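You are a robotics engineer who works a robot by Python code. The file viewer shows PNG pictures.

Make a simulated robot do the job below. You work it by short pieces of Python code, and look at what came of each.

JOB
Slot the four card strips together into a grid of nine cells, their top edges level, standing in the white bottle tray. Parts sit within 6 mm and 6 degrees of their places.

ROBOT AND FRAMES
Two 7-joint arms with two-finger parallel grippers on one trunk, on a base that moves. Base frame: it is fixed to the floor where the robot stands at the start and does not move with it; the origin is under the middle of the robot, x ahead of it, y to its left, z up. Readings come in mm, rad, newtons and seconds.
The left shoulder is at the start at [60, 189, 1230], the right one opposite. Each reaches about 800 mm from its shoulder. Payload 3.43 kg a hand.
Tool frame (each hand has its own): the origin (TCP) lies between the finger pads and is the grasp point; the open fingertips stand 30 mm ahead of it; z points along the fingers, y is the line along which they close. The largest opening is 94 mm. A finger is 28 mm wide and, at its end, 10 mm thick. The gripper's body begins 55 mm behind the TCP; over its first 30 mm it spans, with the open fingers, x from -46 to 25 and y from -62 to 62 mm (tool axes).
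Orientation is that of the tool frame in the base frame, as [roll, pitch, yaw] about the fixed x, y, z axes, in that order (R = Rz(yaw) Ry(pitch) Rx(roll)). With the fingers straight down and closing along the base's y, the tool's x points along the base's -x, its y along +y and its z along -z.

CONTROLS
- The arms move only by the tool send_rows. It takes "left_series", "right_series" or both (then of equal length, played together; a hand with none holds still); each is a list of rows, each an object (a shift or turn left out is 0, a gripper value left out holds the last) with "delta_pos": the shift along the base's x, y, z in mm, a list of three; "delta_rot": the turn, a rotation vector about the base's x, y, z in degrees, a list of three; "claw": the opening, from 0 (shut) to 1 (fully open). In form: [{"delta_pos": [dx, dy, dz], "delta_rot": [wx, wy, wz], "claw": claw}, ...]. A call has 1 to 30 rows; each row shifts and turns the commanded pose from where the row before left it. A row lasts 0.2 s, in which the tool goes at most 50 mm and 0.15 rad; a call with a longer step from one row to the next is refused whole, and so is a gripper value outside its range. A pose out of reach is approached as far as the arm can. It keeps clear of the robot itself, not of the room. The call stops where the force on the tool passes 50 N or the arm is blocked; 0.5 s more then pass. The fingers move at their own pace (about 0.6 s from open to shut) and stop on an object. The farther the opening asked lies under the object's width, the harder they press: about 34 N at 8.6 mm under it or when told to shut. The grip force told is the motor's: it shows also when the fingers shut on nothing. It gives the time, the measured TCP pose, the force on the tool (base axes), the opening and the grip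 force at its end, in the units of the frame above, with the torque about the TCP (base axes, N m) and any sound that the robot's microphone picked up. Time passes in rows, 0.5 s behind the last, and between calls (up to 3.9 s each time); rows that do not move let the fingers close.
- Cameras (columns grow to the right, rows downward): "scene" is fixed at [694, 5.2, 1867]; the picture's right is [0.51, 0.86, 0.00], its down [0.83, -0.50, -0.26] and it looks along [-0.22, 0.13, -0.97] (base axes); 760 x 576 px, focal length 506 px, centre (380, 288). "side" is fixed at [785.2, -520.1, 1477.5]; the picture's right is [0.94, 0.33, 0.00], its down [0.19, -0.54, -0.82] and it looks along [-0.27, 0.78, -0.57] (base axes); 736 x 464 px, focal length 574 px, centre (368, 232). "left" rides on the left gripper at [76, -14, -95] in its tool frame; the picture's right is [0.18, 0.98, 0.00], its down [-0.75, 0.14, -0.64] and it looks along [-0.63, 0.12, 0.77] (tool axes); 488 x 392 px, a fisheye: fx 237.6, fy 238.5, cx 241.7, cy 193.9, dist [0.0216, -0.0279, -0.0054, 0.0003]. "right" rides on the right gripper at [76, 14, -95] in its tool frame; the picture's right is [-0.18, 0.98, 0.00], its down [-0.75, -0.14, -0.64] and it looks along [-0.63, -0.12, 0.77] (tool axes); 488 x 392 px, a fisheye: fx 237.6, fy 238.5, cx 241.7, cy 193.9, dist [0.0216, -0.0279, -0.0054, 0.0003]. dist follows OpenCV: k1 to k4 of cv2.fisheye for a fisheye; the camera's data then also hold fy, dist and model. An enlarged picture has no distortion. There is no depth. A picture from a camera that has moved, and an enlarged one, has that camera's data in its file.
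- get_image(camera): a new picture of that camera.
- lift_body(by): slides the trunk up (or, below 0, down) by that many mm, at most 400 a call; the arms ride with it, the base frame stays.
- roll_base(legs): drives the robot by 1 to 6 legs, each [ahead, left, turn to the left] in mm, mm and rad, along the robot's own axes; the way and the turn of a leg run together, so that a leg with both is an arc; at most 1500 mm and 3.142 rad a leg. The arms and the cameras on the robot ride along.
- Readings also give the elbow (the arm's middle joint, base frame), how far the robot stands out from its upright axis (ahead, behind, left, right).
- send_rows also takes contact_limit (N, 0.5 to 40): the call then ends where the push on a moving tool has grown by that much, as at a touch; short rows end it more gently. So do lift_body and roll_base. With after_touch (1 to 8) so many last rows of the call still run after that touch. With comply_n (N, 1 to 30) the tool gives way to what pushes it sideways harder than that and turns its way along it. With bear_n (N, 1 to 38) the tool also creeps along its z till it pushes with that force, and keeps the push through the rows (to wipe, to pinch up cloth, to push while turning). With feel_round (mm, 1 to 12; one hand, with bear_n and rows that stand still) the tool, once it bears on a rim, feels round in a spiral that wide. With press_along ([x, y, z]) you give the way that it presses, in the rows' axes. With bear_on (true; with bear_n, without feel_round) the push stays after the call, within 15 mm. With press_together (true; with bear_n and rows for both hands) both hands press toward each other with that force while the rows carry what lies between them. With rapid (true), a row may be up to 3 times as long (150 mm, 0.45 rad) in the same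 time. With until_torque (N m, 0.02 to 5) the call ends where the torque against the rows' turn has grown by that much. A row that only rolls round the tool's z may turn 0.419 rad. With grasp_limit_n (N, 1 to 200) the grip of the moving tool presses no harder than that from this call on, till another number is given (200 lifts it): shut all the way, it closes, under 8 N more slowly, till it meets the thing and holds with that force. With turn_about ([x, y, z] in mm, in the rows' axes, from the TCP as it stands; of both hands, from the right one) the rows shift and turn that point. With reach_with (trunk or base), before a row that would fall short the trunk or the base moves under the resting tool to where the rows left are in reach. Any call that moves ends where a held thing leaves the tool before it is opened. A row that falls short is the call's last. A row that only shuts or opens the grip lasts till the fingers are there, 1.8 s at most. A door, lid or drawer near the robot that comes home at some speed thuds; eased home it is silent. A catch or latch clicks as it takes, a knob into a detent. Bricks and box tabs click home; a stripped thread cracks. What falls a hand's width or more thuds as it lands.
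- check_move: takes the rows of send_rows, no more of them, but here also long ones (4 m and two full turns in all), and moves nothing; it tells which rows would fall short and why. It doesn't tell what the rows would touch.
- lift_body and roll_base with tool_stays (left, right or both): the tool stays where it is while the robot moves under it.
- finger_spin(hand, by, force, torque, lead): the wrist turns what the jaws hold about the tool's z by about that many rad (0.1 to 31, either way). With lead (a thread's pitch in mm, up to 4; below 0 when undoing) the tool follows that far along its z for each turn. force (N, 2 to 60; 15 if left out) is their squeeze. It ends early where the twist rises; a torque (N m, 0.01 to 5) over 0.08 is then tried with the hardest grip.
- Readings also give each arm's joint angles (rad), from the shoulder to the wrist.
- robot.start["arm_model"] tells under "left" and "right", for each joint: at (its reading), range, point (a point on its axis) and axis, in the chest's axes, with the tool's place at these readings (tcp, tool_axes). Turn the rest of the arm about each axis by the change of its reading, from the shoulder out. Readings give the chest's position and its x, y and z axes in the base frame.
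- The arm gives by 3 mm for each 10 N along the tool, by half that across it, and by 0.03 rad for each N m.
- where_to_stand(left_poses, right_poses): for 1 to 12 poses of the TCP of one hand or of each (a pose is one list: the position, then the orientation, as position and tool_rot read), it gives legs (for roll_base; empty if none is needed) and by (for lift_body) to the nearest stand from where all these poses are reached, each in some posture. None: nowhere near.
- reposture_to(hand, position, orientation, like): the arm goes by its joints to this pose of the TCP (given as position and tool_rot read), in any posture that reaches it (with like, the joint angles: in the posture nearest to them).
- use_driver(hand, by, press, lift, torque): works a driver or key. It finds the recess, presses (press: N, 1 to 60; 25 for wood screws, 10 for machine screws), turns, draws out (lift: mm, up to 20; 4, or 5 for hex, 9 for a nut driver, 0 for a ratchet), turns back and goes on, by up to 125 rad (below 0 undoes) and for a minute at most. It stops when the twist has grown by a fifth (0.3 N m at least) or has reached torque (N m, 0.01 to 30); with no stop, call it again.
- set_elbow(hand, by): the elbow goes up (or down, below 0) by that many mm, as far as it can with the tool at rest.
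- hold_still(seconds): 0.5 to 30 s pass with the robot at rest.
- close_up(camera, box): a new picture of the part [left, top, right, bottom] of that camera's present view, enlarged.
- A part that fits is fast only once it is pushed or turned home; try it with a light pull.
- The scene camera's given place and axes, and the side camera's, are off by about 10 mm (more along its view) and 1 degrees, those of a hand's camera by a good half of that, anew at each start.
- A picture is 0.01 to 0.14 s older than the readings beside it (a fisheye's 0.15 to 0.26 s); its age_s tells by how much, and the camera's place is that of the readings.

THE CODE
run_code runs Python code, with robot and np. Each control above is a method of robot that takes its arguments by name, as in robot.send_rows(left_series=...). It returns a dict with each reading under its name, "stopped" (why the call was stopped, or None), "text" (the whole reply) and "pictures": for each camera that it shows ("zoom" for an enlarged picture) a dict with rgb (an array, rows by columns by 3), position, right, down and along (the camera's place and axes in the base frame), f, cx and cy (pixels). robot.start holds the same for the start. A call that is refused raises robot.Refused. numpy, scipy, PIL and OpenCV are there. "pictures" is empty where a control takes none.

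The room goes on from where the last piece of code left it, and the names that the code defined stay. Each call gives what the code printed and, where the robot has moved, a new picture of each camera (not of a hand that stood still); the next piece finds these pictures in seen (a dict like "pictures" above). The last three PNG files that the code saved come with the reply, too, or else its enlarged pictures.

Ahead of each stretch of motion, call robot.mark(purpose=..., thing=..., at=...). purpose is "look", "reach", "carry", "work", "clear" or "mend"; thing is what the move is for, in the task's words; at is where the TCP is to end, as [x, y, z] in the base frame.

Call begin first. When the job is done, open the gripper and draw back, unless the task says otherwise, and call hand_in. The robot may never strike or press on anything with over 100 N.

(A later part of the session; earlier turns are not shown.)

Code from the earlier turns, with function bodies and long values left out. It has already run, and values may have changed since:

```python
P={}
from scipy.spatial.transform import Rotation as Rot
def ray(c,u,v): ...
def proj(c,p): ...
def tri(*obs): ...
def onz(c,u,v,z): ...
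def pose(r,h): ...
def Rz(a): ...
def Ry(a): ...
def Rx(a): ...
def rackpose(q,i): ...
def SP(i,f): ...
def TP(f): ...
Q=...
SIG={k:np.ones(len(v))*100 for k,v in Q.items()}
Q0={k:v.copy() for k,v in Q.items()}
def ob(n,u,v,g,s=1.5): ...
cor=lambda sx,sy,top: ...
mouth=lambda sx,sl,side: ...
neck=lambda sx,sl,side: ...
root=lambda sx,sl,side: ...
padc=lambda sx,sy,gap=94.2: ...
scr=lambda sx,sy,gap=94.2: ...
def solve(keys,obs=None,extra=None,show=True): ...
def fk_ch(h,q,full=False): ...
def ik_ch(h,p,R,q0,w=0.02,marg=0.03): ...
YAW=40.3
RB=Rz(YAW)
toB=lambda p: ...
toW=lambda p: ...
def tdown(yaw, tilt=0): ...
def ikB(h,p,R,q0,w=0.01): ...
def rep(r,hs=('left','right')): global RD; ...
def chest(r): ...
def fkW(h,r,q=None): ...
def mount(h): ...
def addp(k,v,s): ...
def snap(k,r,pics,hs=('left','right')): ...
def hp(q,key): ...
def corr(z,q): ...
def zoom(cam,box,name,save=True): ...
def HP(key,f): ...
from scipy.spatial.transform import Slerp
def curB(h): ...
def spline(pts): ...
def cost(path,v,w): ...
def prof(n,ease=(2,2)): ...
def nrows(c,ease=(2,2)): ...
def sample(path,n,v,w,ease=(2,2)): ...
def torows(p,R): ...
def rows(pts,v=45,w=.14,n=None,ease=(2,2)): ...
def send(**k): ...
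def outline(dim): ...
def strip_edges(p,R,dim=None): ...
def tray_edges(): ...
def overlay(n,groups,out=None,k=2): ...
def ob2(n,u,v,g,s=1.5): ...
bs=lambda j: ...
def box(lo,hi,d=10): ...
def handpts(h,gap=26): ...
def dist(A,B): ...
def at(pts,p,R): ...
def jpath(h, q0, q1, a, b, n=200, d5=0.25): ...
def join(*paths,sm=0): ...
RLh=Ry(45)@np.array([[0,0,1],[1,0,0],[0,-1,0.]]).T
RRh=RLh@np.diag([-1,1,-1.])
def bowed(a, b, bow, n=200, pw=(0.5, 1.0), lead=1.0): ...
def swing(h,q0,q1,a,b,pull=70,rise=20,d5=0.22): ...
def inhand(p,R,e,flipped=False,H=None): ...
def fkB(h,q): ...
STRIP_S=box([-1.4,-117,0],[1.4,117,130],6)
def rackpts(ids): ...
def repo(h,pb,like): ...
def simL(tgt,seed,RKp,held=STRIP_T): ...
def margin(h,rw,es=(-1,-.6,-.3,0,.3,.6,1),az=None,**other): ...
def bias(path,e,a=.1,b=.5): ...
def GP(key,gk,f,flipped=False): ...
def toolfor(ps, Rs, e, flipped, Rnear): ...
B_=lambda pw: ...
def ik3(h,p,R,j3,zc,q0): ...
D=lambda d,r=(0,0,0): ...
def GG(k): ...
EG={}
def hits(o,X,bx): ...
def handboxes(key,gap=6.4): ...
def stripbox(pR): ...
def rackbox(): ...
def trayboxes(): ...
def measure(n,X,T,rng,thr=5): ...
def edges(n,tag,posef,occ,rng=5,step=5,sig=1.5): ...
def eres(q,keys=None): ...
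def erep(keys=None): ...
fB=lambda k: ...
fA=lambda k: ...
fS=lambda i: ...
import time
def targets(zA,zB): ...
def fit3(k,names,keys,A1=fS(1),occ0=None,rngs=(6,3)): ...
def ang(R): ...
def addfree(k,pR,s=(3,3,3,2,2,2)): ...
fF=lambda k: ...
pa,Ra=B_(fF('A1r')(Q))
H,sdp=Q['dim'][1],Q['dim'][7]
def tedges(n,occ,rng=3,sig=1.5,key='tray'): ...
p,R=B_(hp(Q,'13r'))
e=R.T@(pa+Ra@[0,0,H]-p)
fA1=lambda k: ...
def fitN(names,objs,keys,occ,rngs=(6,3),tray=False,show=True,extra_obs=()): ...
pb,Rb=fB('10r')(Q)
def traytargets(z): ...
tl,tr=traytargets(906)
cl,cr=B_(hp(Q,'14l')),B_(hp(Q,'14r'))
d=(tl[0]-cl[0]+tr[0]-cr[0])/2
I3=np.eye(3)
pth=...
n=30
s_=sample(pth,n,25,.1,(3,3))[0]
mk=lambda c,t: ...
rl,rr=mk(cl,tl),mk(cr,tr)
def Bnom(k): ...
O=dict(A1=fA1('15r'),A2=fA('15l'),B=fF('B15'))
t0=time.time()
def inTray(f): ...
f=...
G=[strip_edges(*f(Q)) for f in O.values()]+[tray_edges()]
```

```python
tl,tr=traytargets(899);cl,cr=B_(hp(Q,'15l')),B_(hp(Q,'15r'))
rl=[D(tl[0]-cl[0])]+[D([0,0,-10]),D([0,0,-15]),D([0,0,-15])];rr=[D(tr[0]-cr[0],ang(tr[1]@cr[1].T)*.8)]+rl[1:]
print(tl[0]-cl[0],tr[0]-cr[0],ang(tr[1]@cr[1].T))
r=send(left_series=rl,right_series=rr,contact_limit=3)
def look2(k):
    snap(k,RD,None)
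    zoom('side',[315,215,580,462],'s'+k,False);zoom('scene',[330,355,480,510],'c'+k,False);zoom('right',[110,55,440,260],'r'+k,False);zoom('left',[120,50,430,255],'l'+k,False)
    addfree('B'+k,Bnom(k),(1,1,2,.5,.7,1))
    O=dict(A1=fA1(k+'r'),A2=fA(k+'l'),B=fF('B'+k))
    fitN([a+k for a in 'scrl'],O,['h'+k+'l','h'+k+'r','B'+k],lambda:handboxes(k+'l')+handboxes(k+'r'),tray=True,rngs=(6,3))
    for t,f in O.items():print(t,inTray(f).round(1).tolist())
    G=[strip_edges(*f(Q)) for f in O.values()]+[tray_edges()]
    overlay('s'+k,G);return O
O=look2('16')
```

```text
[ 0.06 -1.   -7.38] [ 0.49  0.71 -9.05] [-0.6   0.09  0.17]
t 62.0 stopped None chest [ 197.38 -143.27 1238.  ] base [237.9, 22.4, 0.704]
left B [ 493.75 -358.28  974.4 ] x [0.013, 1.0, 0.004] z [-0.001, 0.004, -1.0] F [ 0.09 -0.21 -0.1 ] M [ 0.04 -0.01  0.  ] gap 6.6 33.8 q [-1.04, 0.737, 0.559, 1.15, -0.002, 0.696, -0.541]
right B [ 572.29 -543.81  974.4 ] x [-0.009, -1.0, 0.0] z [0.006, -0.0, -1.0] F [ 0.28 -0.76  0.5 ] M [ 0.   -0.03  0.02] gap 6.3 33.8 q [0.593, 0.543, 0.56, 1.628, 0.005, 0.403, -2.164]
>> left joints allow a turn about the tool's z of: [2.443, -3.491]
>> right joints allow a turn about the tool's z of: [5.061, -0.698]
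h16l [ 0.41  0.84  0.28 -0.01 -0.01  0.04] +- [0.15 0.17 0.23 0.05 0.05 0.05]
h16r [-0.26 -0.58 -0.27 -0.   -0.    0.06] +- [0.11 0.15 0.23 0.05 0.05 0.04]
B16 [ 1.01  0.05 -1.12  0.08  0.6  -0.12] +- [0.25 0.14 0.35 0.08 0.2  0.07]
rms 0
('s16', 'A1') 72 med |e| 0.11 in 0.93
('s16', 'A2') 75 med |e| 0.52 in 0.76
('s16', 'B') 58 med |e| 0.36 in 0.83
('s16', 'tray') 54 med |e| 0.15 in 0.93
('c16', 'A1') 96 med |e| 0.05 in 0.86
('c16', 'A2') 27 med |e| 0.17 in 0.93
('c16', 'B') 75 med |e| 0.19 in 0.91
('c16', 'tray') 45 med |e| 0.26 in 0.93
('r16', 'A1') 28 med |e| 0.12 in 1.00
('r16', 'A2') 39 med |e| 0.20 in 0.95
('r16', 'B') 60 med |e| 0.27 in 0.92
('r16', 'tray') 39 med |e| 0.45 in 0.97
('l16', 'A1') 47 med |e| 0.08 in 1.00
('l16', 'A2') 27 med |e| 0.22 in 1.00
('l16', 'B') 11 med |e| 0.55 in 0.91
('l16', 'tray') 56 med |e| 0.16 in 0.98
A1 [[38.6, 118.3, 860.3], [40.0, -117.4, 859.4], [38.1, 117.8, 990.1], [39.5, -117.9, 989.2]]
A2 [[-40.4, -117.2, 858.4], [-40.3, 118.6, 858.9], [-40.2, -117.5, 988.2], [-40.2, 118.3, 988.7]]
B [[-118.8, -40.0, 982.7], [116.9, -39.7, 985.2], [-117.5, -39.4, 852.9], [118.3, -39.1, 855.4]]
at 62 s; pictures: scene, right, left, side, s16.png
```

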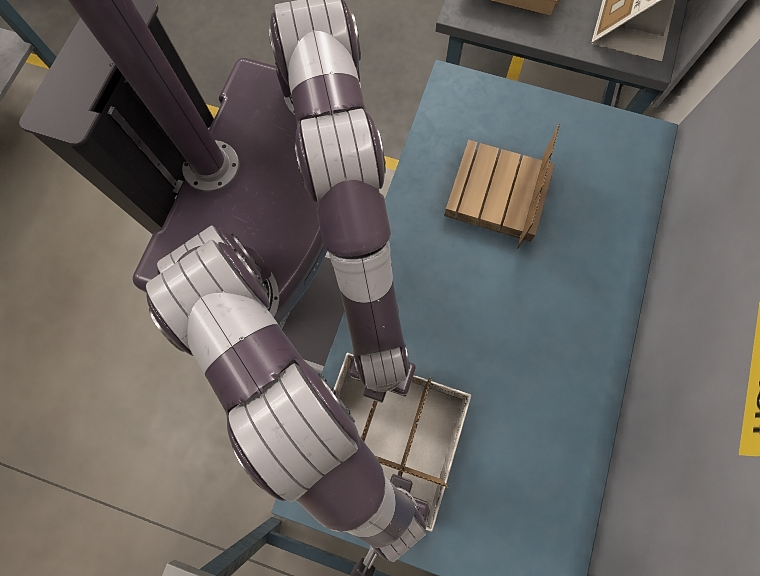

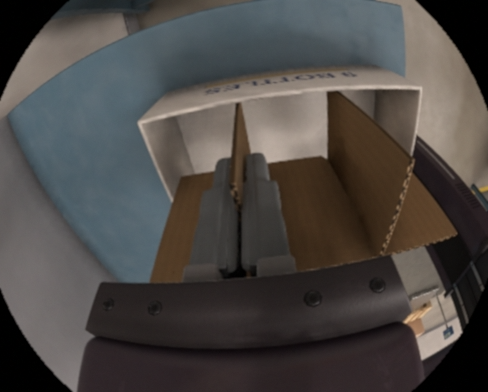

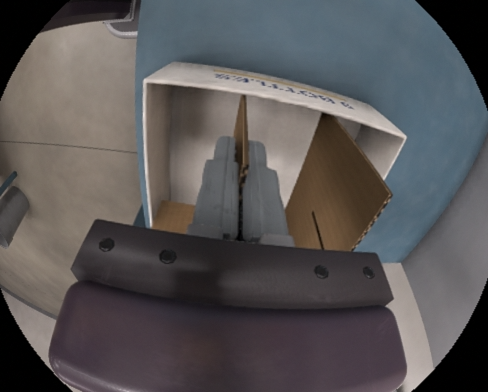

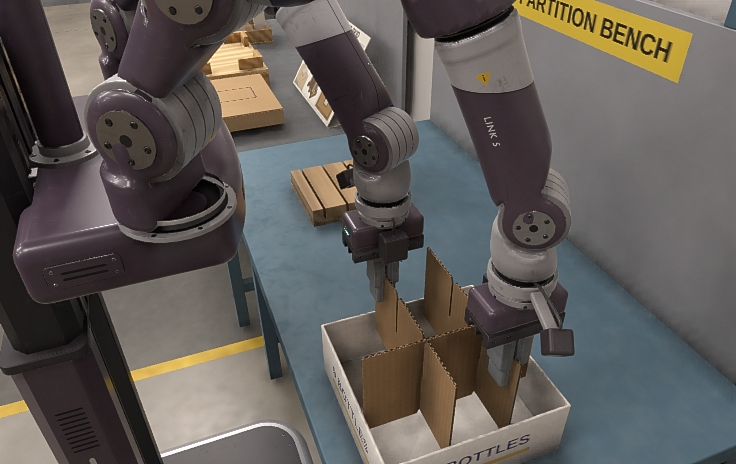

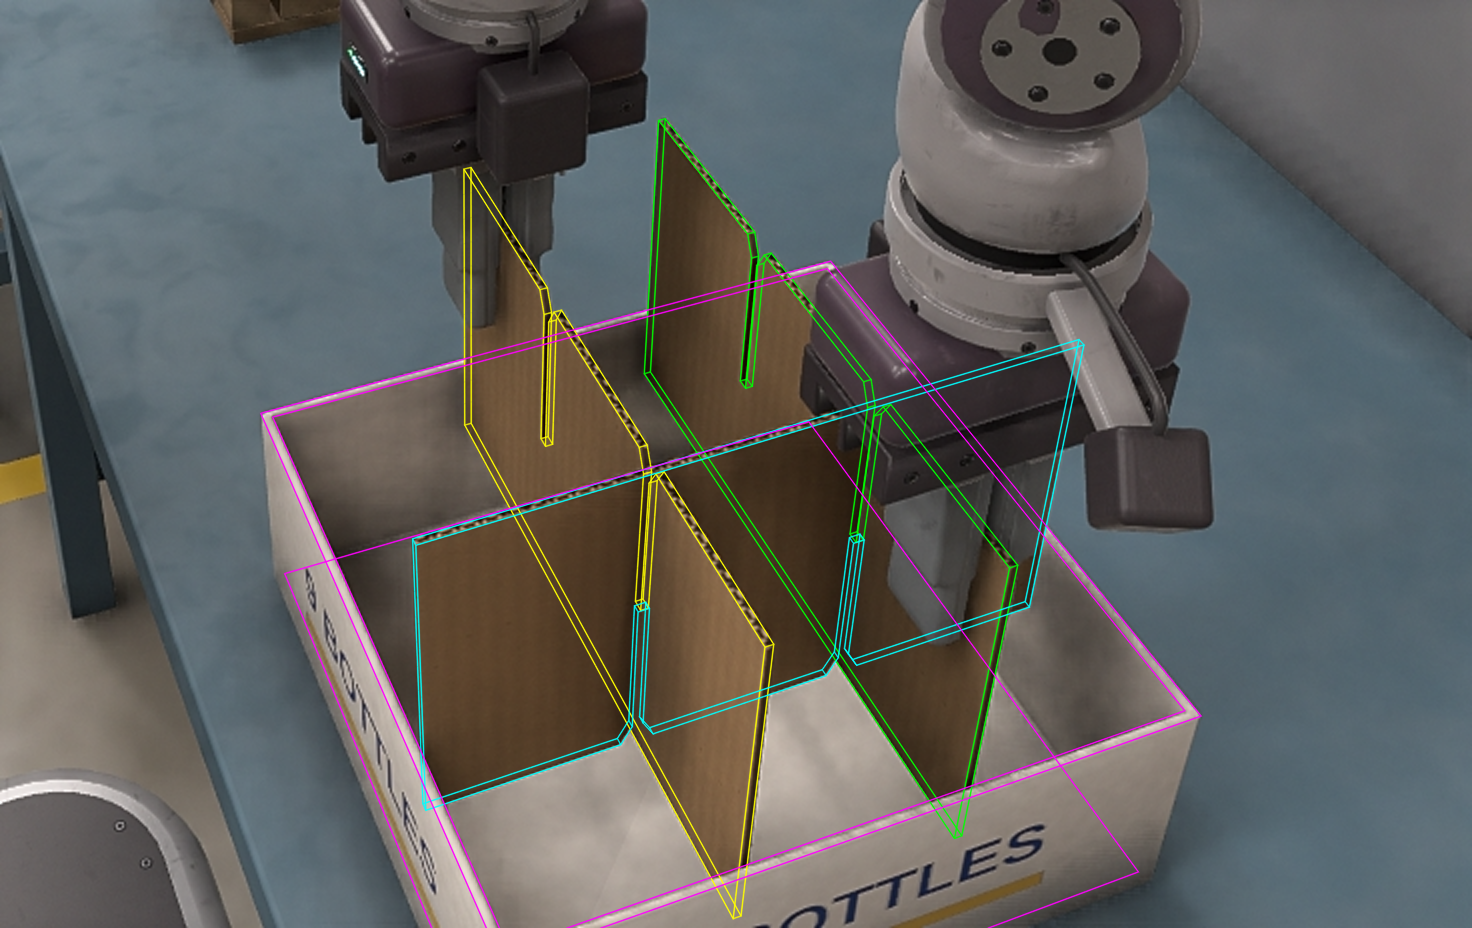

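```python
rl=[D([0,-.4,-18]),D([0,0,-18]),D([0,0,-11]),D([0,0,-3]),D([0,0,-2]),D([0,0,-1.4]),D([0,0,-1])]
rr=[D([.3,0,-19],[0,0,-.25])]+rl[1:]
r=send(left_series=rl,right_series=rr,contact_limit=3)
O=look2('17')
```

```text
t 65.6 stopped stopped in row 7 (right hand): the force on the tool changed by as much as was asked; the commanded pose now lies on the row's line, as far along as the tool got chest [ 197.31 -143.2  1238.  ] base [237.9, 22.4, 0.704]
left B [ 494.   -358.76  920.5 ] x [0.013, 1.0, 0.004] z [-0.001, 0.004, -1.0] F [ 0.16 -0.27 -0.6 ] M [ 0.01 -0.02 -0.03] gap 6.6 34.5 q [-1.04, 0.873, 0.571, 1.079, -0.002, 0.621, -0.541]
right B [ 573.55 -544.49  919.7 ] x [-0.016, -1.0, -0.001] z [-0.001, 0.001, -1.0] F [-0.99 -0.08  1.6 ] M [-0.07  0.04  0.  ] gap 6.3 34.1 q [0.593, 0.691, 0.595, 1.538, 0.003, 0.316, -2.152]
>> left joints allow a turn about the tool's z of: [2.443, -3.491]
>> right joints allow a turn about the tool's z of: [5.061, -0.698]
>> stopped in row 7 (right hand): the force on the tool changed by as much as was asked; the commanded pose now lies on the row's line, as far along as the tool got
h17l [-0.02  0.55 -0.49  0.04 -0.01 -0.02] +- [0.14 0.16 0.19 0.06 0.06 0.05]
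h17r [-0.55  0.69  0.44 -0.02  0.02 -0.02] +- [0.13 0.15 0.18 0.06 0.05 0.05]
B17 [ 0.07  0.43  2.41  0.13 -0.22  0.89] +- [0.27 0.15 0.42 0.08 0.22 0.07]
rms 0
('s17', 'A1') 53 med |e| 0.19 in 0.77
('s17', 'A2') 65 med |e| 0.70 in 0.52
('s17', 'B') 51 med |e| 0.30 in 0.71
('s17', 'tray') 46 med |e| 0.36 in 0.80
('c17', 'A1') 83 med |e| 0.22 in 0.90
('c17', 'A2') 41 med |e| 0.99 in 0.54
('c17', 'B') 71 med |e| 0.15 in 0.90
('c17', 'tray') 47 med |e| 0.25 in 0.91
('r17', 'A1') 8 med |e| 0.05 in 1.00
('r17', 'A2') 25 med |e| 0.16 in 0.80
('r17', 'B') 41 med |e| 0.24 in 0.93
('r17', 'tray') 42 med |e| 0.09 in 1.00
('l17', 'A1') 32 med |e| 0.29 in 1.00
('l17', 'A2') 9 med |e| 0.25 in 1.00
('l17', 'B') 8 med |e| 0.27 in 1.00
('l17', 'tray') 53 med |e| 0.20 in 1.00
A1 [[40.8, 118.5, 805.8], [40.0, -117.2, 804.7], [40.9, 118.0, 935.6], [40.2, -117.8, 934.5]]
A2 [[-40.8, -117.4, 804.5], [-40.5, 118.3, 805.2], [-40.7, -117.8, 934.3], [-40.4, 117.9, 935.0]]
B [[-117.6, -41.5, 933.8], [118.1, -38.8, 932.9], [-118.2, -40.8, 804.0], [117.6, -38.0, 803.1]]
at 66 s; pictures: scene, right, left, side, s17.png
```

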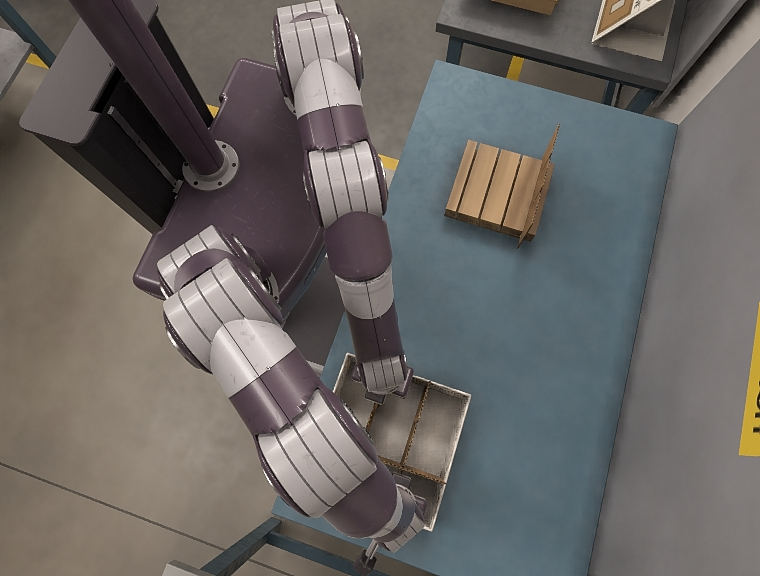

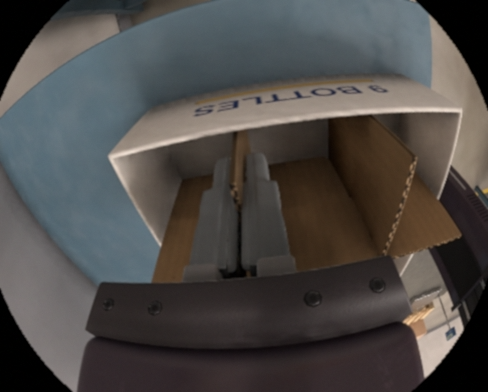

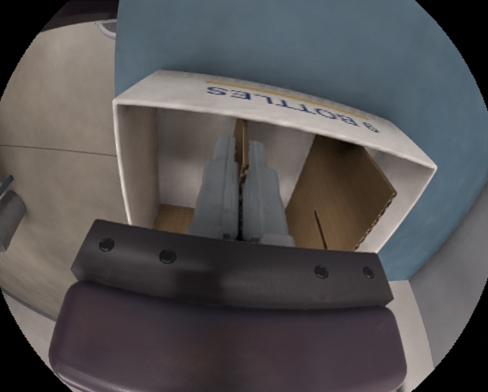

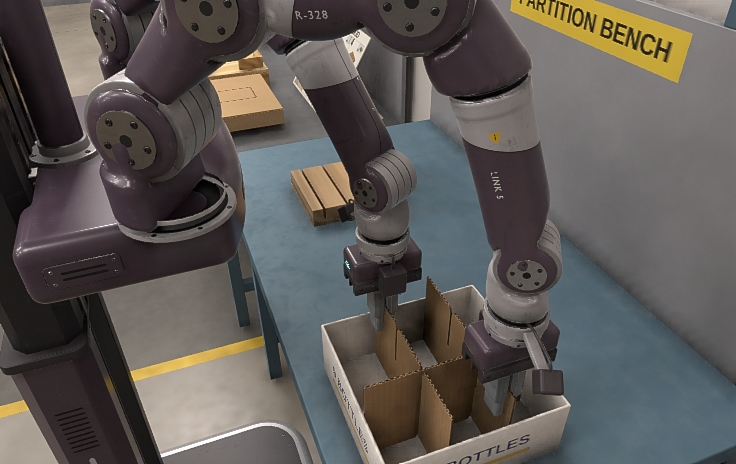

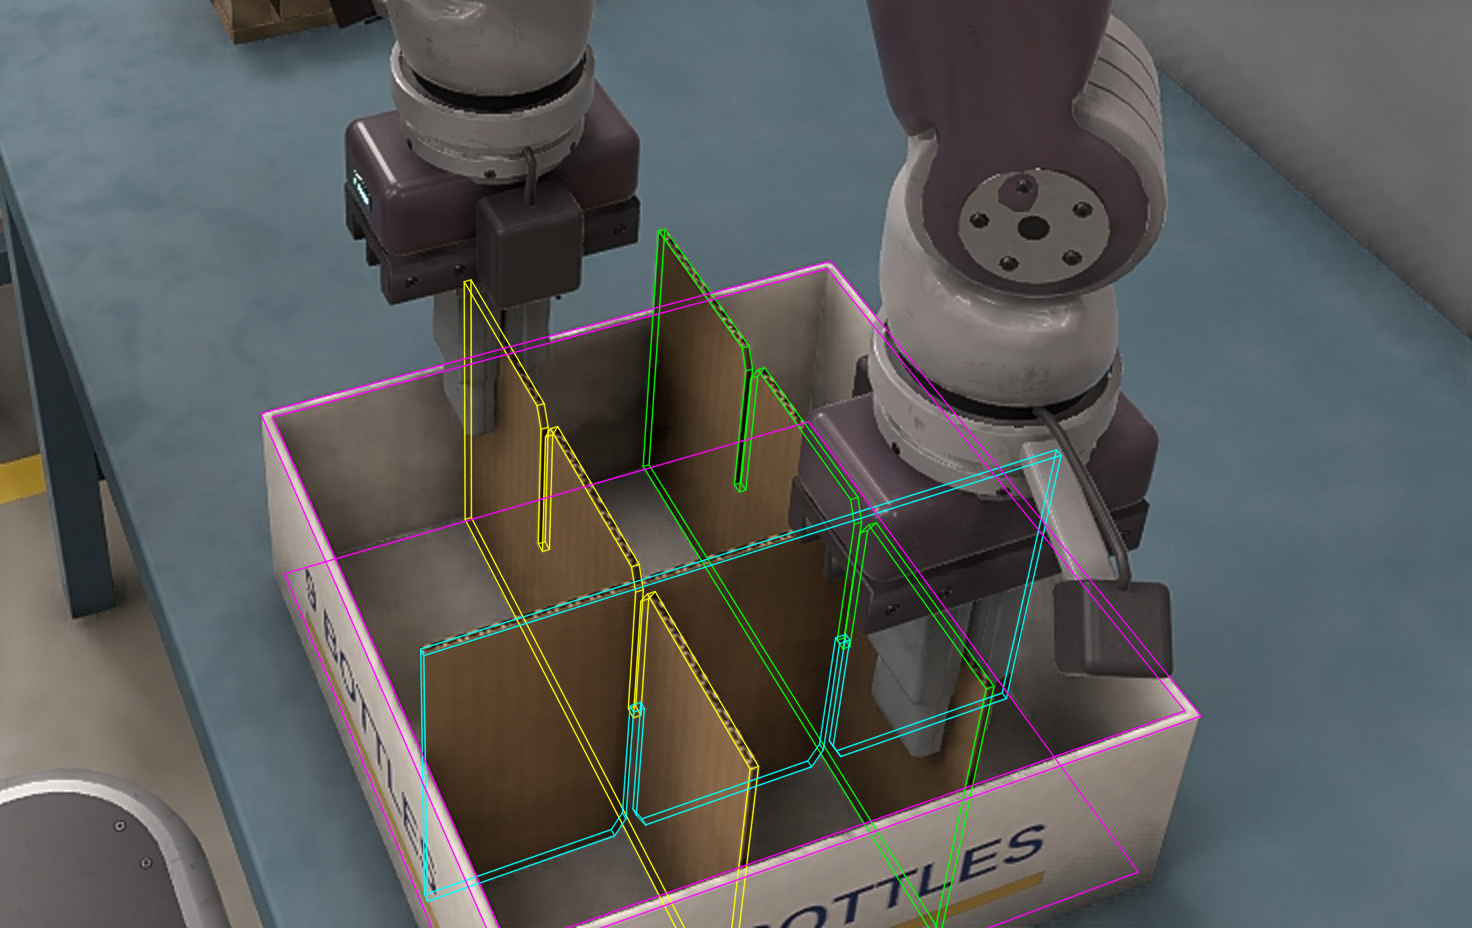

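```python
robot.mark(purpose='clear',thing='joined card strips',at=toW(curB('right')[0]+[0,0,62]).tolist())
r=send(left_series=[dict(claw=28/94)],right_series=[dict(claw=32/94)])
rep(robot.lift_body(by=62))
snap('18',RD,None)
ST=toB(RD['chest position'])
p4,R4=B_(rackpose(Q,4));yaw4=Q['st4'][2]-YAW;print(p4,yaw4)
gB2=(p4+[0,0,129.8-10],tdown(90+yaw4));cl,cr=B_(hp(Q,'18l')),B_(hp(Q,'18r'))
pL=spline([cl,(cl[0]+[10,50,40],cl[1]),(gB2[0]+[-30,-120,105],gB2[1]),(gB2[0]+[0,0,90],gB2[1]),(gB2[0]+[0,0,45],gB2[1]),gB2])
Rmid=(np.array([535,-400,1130.]),tdown(180))
pR=spline([cr,(cr[0]+[0,10,70],cr[1]),Rmid])
n=max(nrows(cost(pL,45,.14)[-1],(2,3)),nrows(cost(pR,45,.145)[-1]));sL=sample(pL,n,45,.14,(2,3));sR=sample(pR,n,45,.145)
OBS=np.vstack([at(STRIP_S,*B_(f(Q))) for f in O.values()]+[rackpts((4,))])
for i in range(n+1):print(i,sL[0][i],sR[0][i],'%.0f %.0f'%(dist(at(handpts('left',28),sL[0][i],sL[1][i].as_matrix()),OBS),dist(at(handpts('right',32),sR[0][i],sR[1][i].as_matrix()),OBS)))
rl,rr=torows(*sL),torows(*sR);print(robot.check_move(left_series=rl,right_series=rr)['text'])
zoom('scene',[435,112,575,255],'c18r',False);overlay('c18r',[strip_edges(*rackpose(Q,4))])
```

```text
t 66.1 stopped None chest [ 197.46 -143.33 1238.  ] base [238.0, 22.4, 0.704]
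left B [ 495.84 -357.83  920.3 ] x [0.013, 1.0, 0.004] z [-0.003, 0.004, -1.0] F [ 0.01 -0.14  0.4 ] M [ 0.01  0.02 -0.01] gap 28.5 0.1 q [-1.038, 0.874, 0.569, 1.077, -0.002, 0.625, -0.543]
right B [ 573.3  -544.94  919.4 ] x [-0.018, -1.0, -0.003] z [-0.001, 0.003, -1.0] F [1.72 0.64 0.3 ] M [-0.01 -0.02 -0.03] gap 32.2 0.1 q [0.595, 0.693, 0.593, 1.538, 0.003, 0.318, -2.154]
>> left joints allow a turn about the tool's z of: [2.443, -3.491]
>> right joints allow a turn about the tool's z of: [5.061, -0.698]
t 67.5 stopped None chest [ 198.09 -142.43 1299.1 ] base [237.9, 22.4, 0.704]
left B [ 495.07 -358.88  982.6 ] x [0.013, 1.0, 0.004] z [-0.003, 0.004, -1.0] F [0.27 0.16 0.  ] M [0.02 0.01 0.01] gap 28.5 0.1 q [-1.04, 0.871, 0.572, 1.073, -0.002, 0.625, -0.541]
right B [ 572.62 -544.36  981.1 ] x [-0.016, -1.0, -0.003] z [-0.001, 0.003, -1.0] F [-0.35 -0.1  -0.4 ] M [ 0.03 -0.01 -0.03] gap 32.2 0.0 q [0.592, 0.696, 0.583, 1.548, 0.003, 0.314, -2.152]
[681.96 130.87 810.96] -0.2934984765950972
0 [ 494.29 -358.67  982.36] [ 572.94 -544.77  981.06] 21 22
1 [ 497.   -347.31  990.19] [ 572.72 -542.52  991.79] 27 31
2 [ 504.61 -322.88 1001.84] [ 571.24 -534.93 1011.13] 37 48
3 [ 518.82 -284.81 1013.22] [ 568.65 -523.93 1029.16] 59 65
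4 [ 534.66 -246.35 1020.44] [ 566.06 -513.62 1042.3 ] 92 77
5 [ 551.39 -207.86 1025.11] [ 563.47 -503.64 1053.23] 126 88
6 [ 568.69 -169.44 1028.04] [ 560.88 -493.84 1062.82] 163 98
7 [ 586.31 -131.1  1029.78] [ 558.29 -484.18 1071.49] 153 106
8 [ 603.68  -92.63 1031.07] [ 555.71 -474.61 1079.47] 116 114
9 [ 620.61  -53.95 1031.94] [ 553.12 -465.13 1086.92] 84 122
10 [ 636.88  -14.98 1032.22] [ 550.53 -455.7  1093.94] 63 129
11 [ 652.12   24.4  1031.54] [ 547.94 -446.32 1100.59] 61 135
12 [ 665.26   64.43 1029.  ] [ 545.35 -436.99 1106.94] 58 142
13 [ 675.4   104.66 1021.45] [ 542.76 -427.7  1113.02] 52 148
14 [681.96 130.87 994.11] [ 540.18 -418.44 1118.88] 25 154
15 [681.96 130.87 962.44] [ 537.59 -409.21 1124.53] 9 160
16 [681.96 130.87 941.32] [ 535.86 -403.07 1128.2 ] 8 164
17 [681.96 130.87 930.76] [ 535. -400. 1130.] 8 166
every row is in reach
at 67 s; pictures: scene, right, left, side, c18r.png
```

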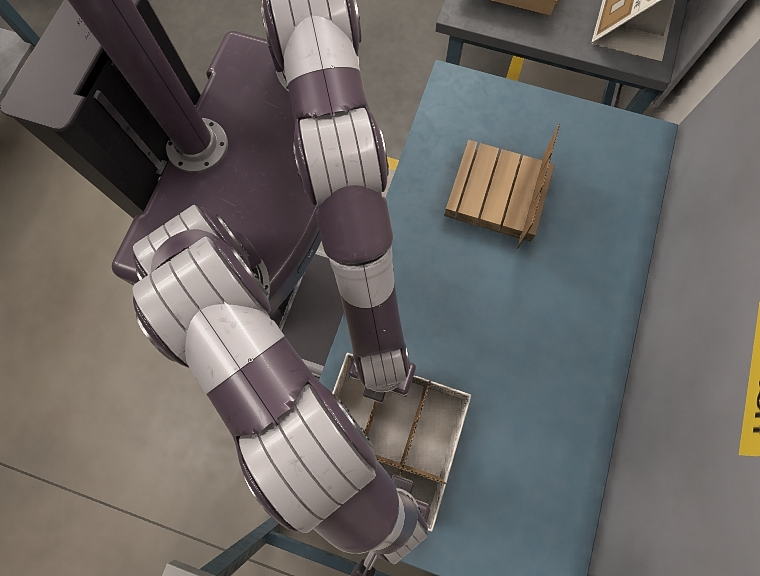

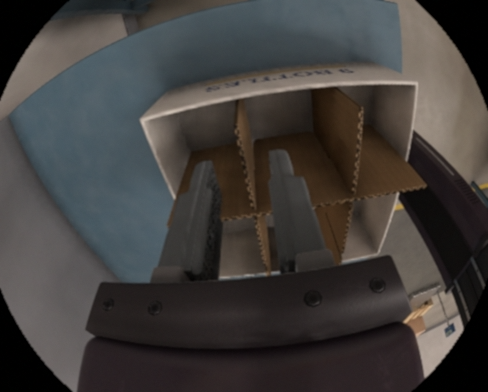

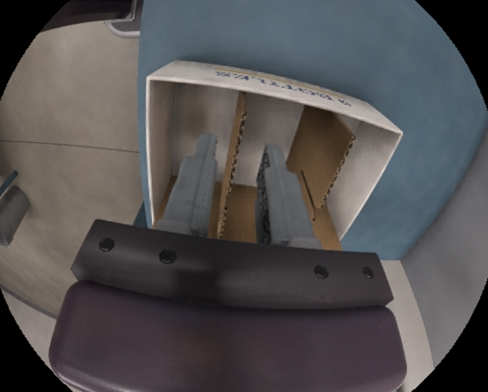

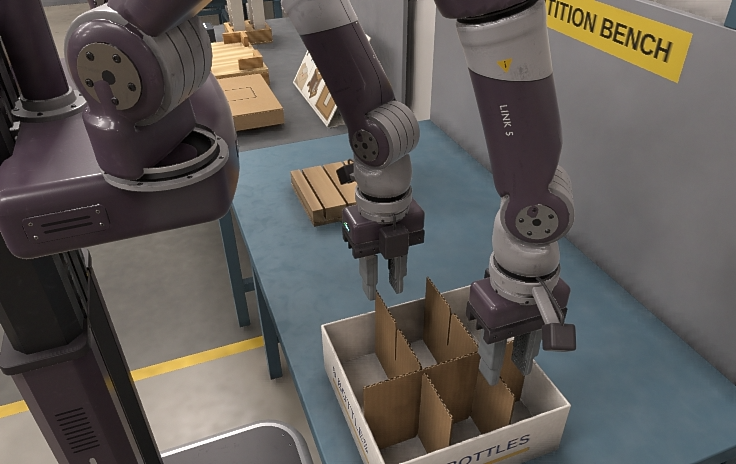

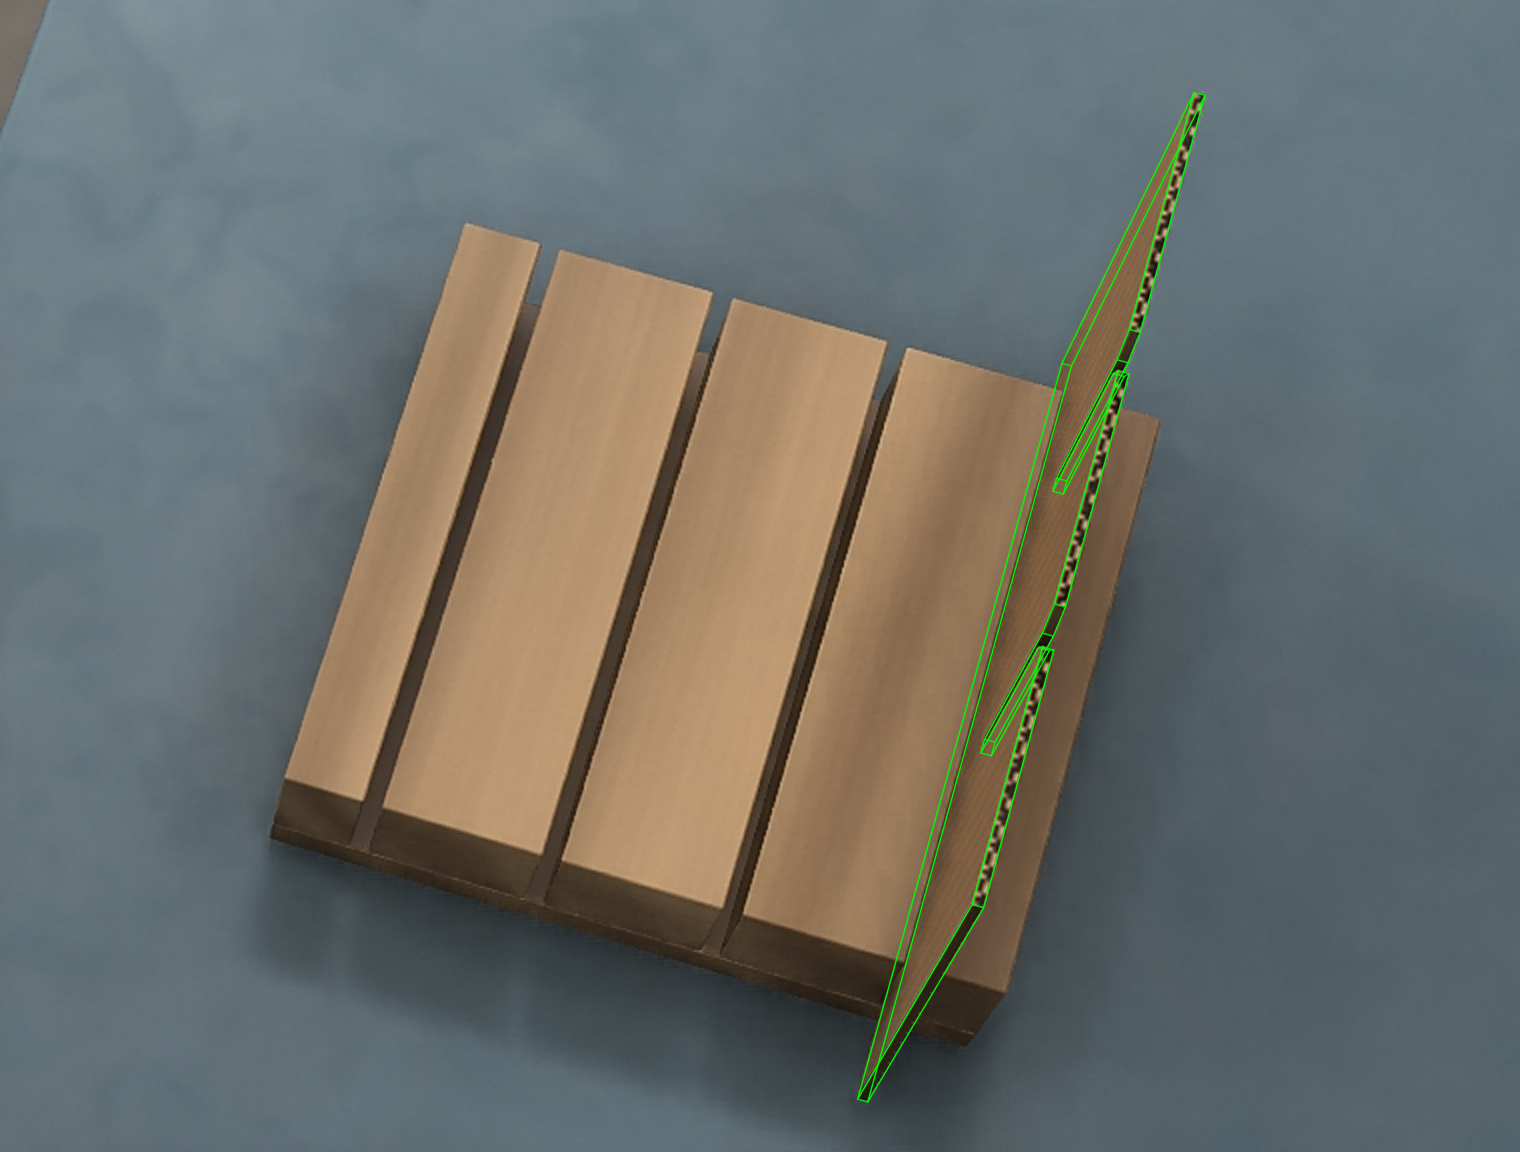

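```python
rl[2]['claw']=36/94
robot.mark(purpose='reach',thing='last card strip',at=toW(gB2[0]).tolist())
r=send(left_series=rl+[{},dict(claw=0)],right_series=rr+[{},{}])
snap('19',RD,None);ST=toB(RD['chest position'])
HC=np.array([560,-160,1190.])
HL=(HC+[0,55,0],RLh);HRpre=(HC-[0,120,0],RRh)
qL=ikB('left',*HL,[.25,.4,.7,1.8,-1.8,-1.6,-2.1]);qR=ikB('right',*HRpre,[.4,.6,.5,1.8,-1.9,-1.6,1]);print(qL,qR)
q1=np.array(RD['right_joint angles']);print(min(dist(at(handpts('right',32),*fkB('right',q1+(qR[0]-q1)*t)),OBS) for t in np.linspace(0,1,15)))
cl=B_(hp(Q,'19l'));print(cl[0],cl[1].T@(p4+[0,0,129.8]-cl[0]))
```

```text
t 72.4 stopped None chest [ 198.06 -140.3  1299.6 ] base [237.9, 22.4, 0.704]
left B [681.89 131.2  930.8 ] x [0.002, 1.0, -0.001] z [-0.002, -0.001, -1.0] F [-0.01  0.14 -1.  ] M [ 0.04 -0.02  0.01] gap 6.6 34.5 q [0.194, 0.901, 0.656, 1.134, 0.0, 0.452, -1.766]
right B [ 534.49 -399.92 1130.3 ] x [-1.0, -0.002, 0.006] z [-0.006, -0.005, -1.0] F [ 0.38 -0.32 -0.7 ] M [ 0.02 -0.01 -0.02] gap 32.2 0.1 q [0.244, 0.091, 0.557, 2.04, -0.012, 0.457, -0.236]
>> left joints allow a turn about the tool's z of: [1.222, -4.712]
>> right joints allow a turn about the tool's z of: [3.142, -2.618]
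(array([ 0.17,  0.51,  0.76,  1.75, -1.74, -1.59, -2.23]), np.float64(0.0008512564246402237), np.float64(0.00029450016419940315)) (array([ 0.47,  0.67,  0.53,  1.77, -2.04, -1.65,  0.94]), np.float64(0.0007323764226117133), np.float64(0.00021640267852406845))
148.60336864614897
[681.73 131.49 931.03] [-0.62  0.21 -9.73]
at 72 s; pictures: scene, right, left, side
```

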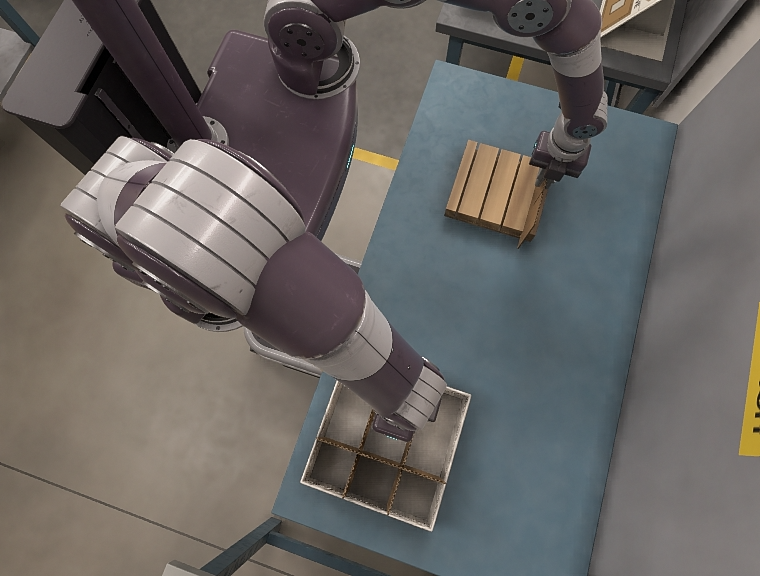

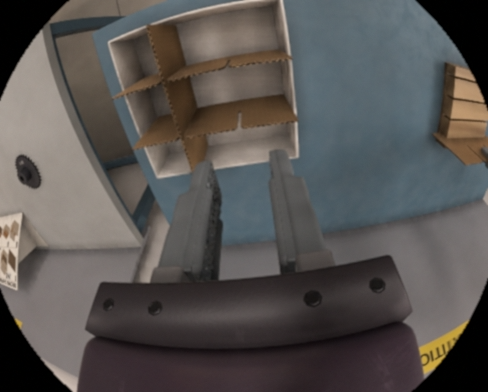

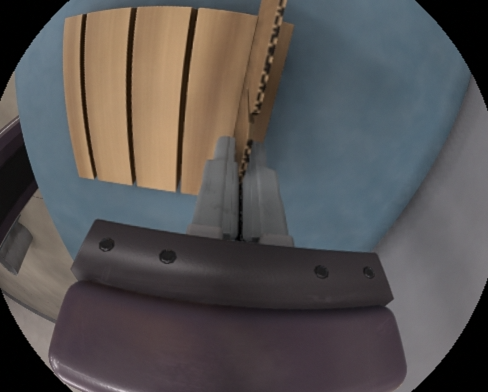

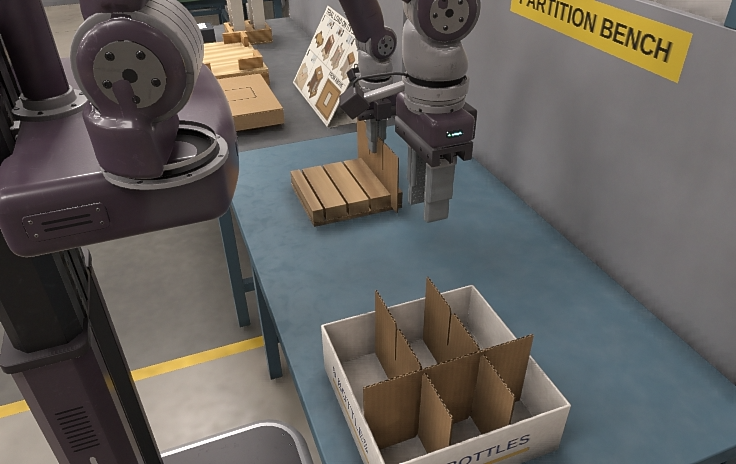

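```python
zoom('right',[105,5,305,185],'r19',False);zoom('side',[315,270,580,462],'s19',False)
robot.mark(purpose='reach',thing='last card strip',at=toW(HC-[0,45,0]).tolist())
r=repo('right',HRpre,qR[0]);ST=toB(RD['chest position'])
cl=curB('left');STRIP_T=box([-118,-1.4,-10],[118,1.4,120],6)
up=(cl[0]+[0,0,75],cl[1]);qu=ik3('left',*up,.62,ST[2],RD['left_joint angles']);print(qu)
hr=at(handpts('right',32),*curB('right'));PL={}
for pull,d5,e in((80,.2,0),(80,.3,0),(110,.25,0)):
    pL=join(spline([cl,up]),bias(swing('left',qu,qL[0],up,HL,pull,20,d5),e),sm=.35)
    n=nrows(cost(pL,40,.145)[-1]);sL=sample(pL,n,40,.145)
    S_=[at(STRIP_T,sL[0][i],sL[1][i].as_matrix()) for i in range(n+1)];PL[pull,d5]=sL
    print(pull,d5,n,'minz',[int(s_[:,2].min()) for s_ in S_[:10]],'wall %.0f R %.0f'%(966-max(s_[:,0].max() for s_ in S_),min(dist(s_,hr) for s_ in S_)),margin('left',torows(*sL)),sL[0][:4])
```

```text
t 75.0 stopped None chest [ 198.51 -140.55 1299.8 ] base [237.9, 22.4, 0.704]
left B [681.97 131.13 930.8 ] x [0.002, 1.0, -0.001] z [-0.002, -0.001, -1.0] F [ 0.45  0.53 -0.2 ] M [-0.04  0.03  0.03] gap 6.6 33.9 q [0.194, 0.899, 0.656, 1.136, 0.0, 0.45, -1.766]
right B [ 559.93 -279.62 1190.5 ] x [-0.708, 0.001, -0.706] z [0.0, 1.0, 0.001] F [ 0.13 -0.77  0.4 ] M [ 0.01  0.03 -0.06] gap 32.2 0.1 q [0.475, 0.703, 0.457, 1.82, -2.04, -1.644, 0.925]
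[ 0.2   0.71  0.62  1.28  0.    0.54 -1.77]
80 0.2 24 minz [810, 823, 849, 884, 888, 895, 903, 910, 918, 926] wall 106 R 25 ['8, 9, 10, 11', '8, 9, 10, 11', 'ok', 'ok', 'ok', 'ok', 'ok'] [[ 681.97  131.13  930.8 ]
 [ 681.97  131.13  943.73]
 [ 681.97  131.13  969.58]
 [ 681.74  130.83 1005.37]]
80 0.3 24 minz [810, 823, 849, 884, 888, 896, 908, 920, 930, 939] wall 100 R 25 ['8, 9, 10, 11', 'ok', 'ok', 'ok', 'ok', 'ok', '8, 9, 10, 11'] [[ 681.97  131.13  930.8 ]
 [ 681.97  131.13  943.86]
 [ 681.97  131.13  969.97]
 [ 681.72  130.82 1005.62]]
110 0.25 24 minz [810, 823, 849, 884, 888, 896, 906, 915, 923, 932] wall 130 R 25 ['8, 9, 10, 11', 'ok', 'ok', 'ok', 'ok', 'ok', '7, 8, 9, 10,'] [[ 681.97  131.13  930.8 ]
 [ 681.97  131.13  943.79]
 [ 681.96  131.13  969.76]
 [ 679.11  130.31 1005.47]]
at 75 s; pictures: scene, right, side, 280_zoom.png, 281_zoom.png
```

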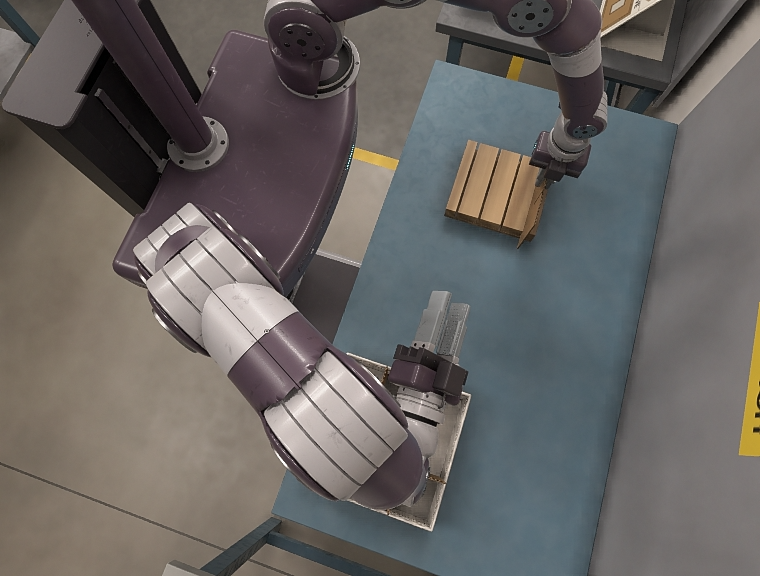

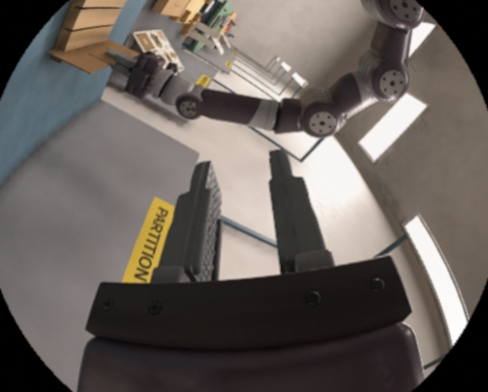

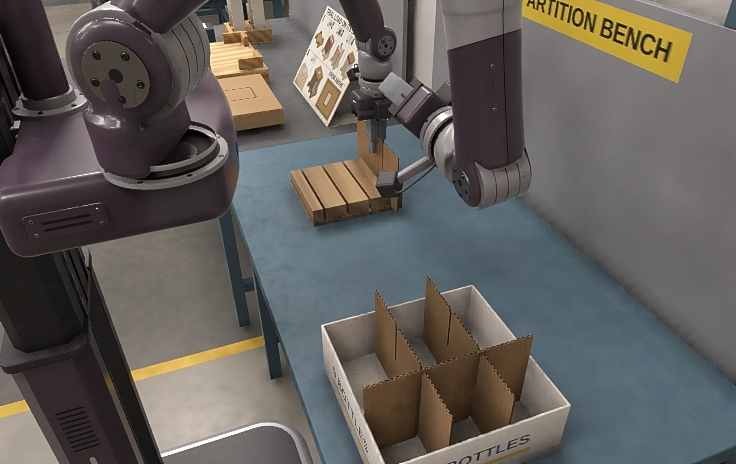

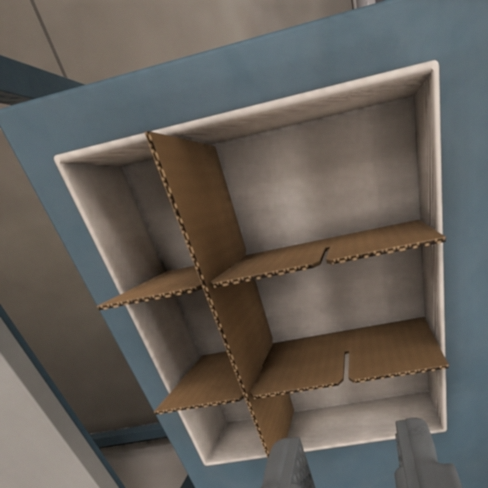

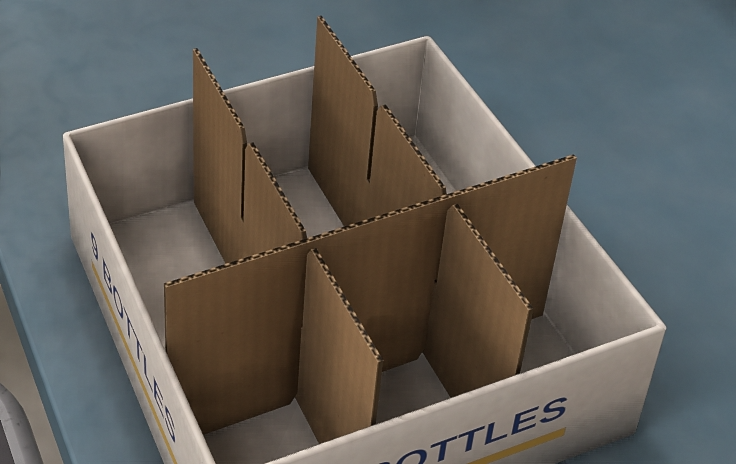

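```python
rw=torows(*PL[80,.3])
robot.mark(purpose='carry',thing='last card strip',at=toW(HL[0]).tolist())
r=send(left_series=rw[:9])
if r['left_joint angles'][5]<-0.1 and robot.check_move(left_series=rw[9:])['text'].startswith('every'):
    r=send(left_series=rw[9:])
    snap('20',RD,None)
    addp('gB2L',[-.5,0,9.7,0,0,0],[1,.3,1,.3,.5,.3]);f=lambda q:inhand(*hp(q,'20l'),q['gB2L'],False,q['dim'][1])
    uv=proj(corr(P['scene0'],Q),at(STRIP_S,*f(Q)));zoom('scene',[*(uv.min(0)-8),*(uv.max(0)+8)],'c20',False);zoom('right',[190,0,290,140],'r20',False);zoom('right',[190,140,310,265],'r20b',False)
    fitN(['c20','r20','r20b'],dict(B=f),['h20l','h20r','gB2L'],lambda:handboxes('20l'),rngs=(8,3))
    overlay('c20',[strip_edges(*f(Q))],k=1);overlay('r20b',[strip_edges(*f(Q))],k=1)
    tg=B_(toolfor(*f(Q),[0,0,20,0,0,0],True,hp(Q,'20r')[1]));c=B_(hp(Q,'20r'));print(tg[0]-c[0],ang(tg[1]@c[1].T))
```

```text
t 77.3 stopped None chest [ 198.67 -139.9  1302.5 ] base [237.9, 22.4, 0.704]
left B [ 693.66  112.3  1068.5 ] x [0.303, 0.894, 0.33] z [0.683, 0.037, -0.73] F [-0.21 -0.09  0.1 ] M [0.02 0.01 0.01] gap 6.6 33.7 q [0.19, 0.279, 0.963, 1.667, -0.182, -0.525, -2.014]
right B [ 559.96 -279.9  1190.7 ] x [-0.706, -0.0, -0.708] z [-0.001, 1.0, 0.001] F [-0.06 -0.08 -0.2 ] M [0.01 0.   0.03] gap 32.2 0.1 q [0.475, 0.691, 0.492, 1.792, -2.04, -1.646, 0.93]
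>> left joints allow a turn about the tool's z of: [1.222, -5.061]
t 80.8 stopped None chest [ 198.75 -140.1  1302.5 ] base [237.9, 22.4, 0.704]
left B [ 559.32 -106.41 1190.1 ] x [0.707, -0.003, 0.707] z [-0.004, -1.0, -0.001] F [-0.14 -0.01 -0.2 ] M [ 0.01  0.02 -0.01] gap 6.6 33.8 q [0.173, 0.353, 1.018, 1.566, -1.742, -1.606, -2.155]
right B [ 559.97 -280.05 1190.7 ] x [-0.706, -0.0, -0.708] z [-0.001, 1.0, 0.001] F [-0.31  0.26 -0.3 ] M [ 0.01  0.02 -0.02] gap 32.2 0.2 q [0.475, 0.691, 0.492, 1.794, -2.04, -1.646, 0.929]
>> left joints allow a turn about the tool's z of: [1.047, -5.236]
h20l [-0.04  0.07 -0.57  0.01 -0.    0.01] +- [0.43 0.44 0.5  0.07 0.07 0.07]
h20r [-0.01  0.23 -0.55 -0.02 -0.19 -0.05] +- [0.41 0.47 0.5  0.06 0.08 0.07]
gB2L [-2.4  -0.13 10.01  0.22 -0.12  0.21] +- [0.58 0.28 0.47 0.1  0.09 0.09]
rms 0
('c20', 'B') 129 med |e| 0.27 in 0.77
('r20', 'B') 38 med |e| 0.69 in 0.84
('r20b', 'B') 61 med |e| 0.23 in 0.98
[-1.82 75.02 -2.34] [ 0.38 -0.08 -0.09]
at 81 s; pictures: scene, left, side, c20.png, r20b.png
```

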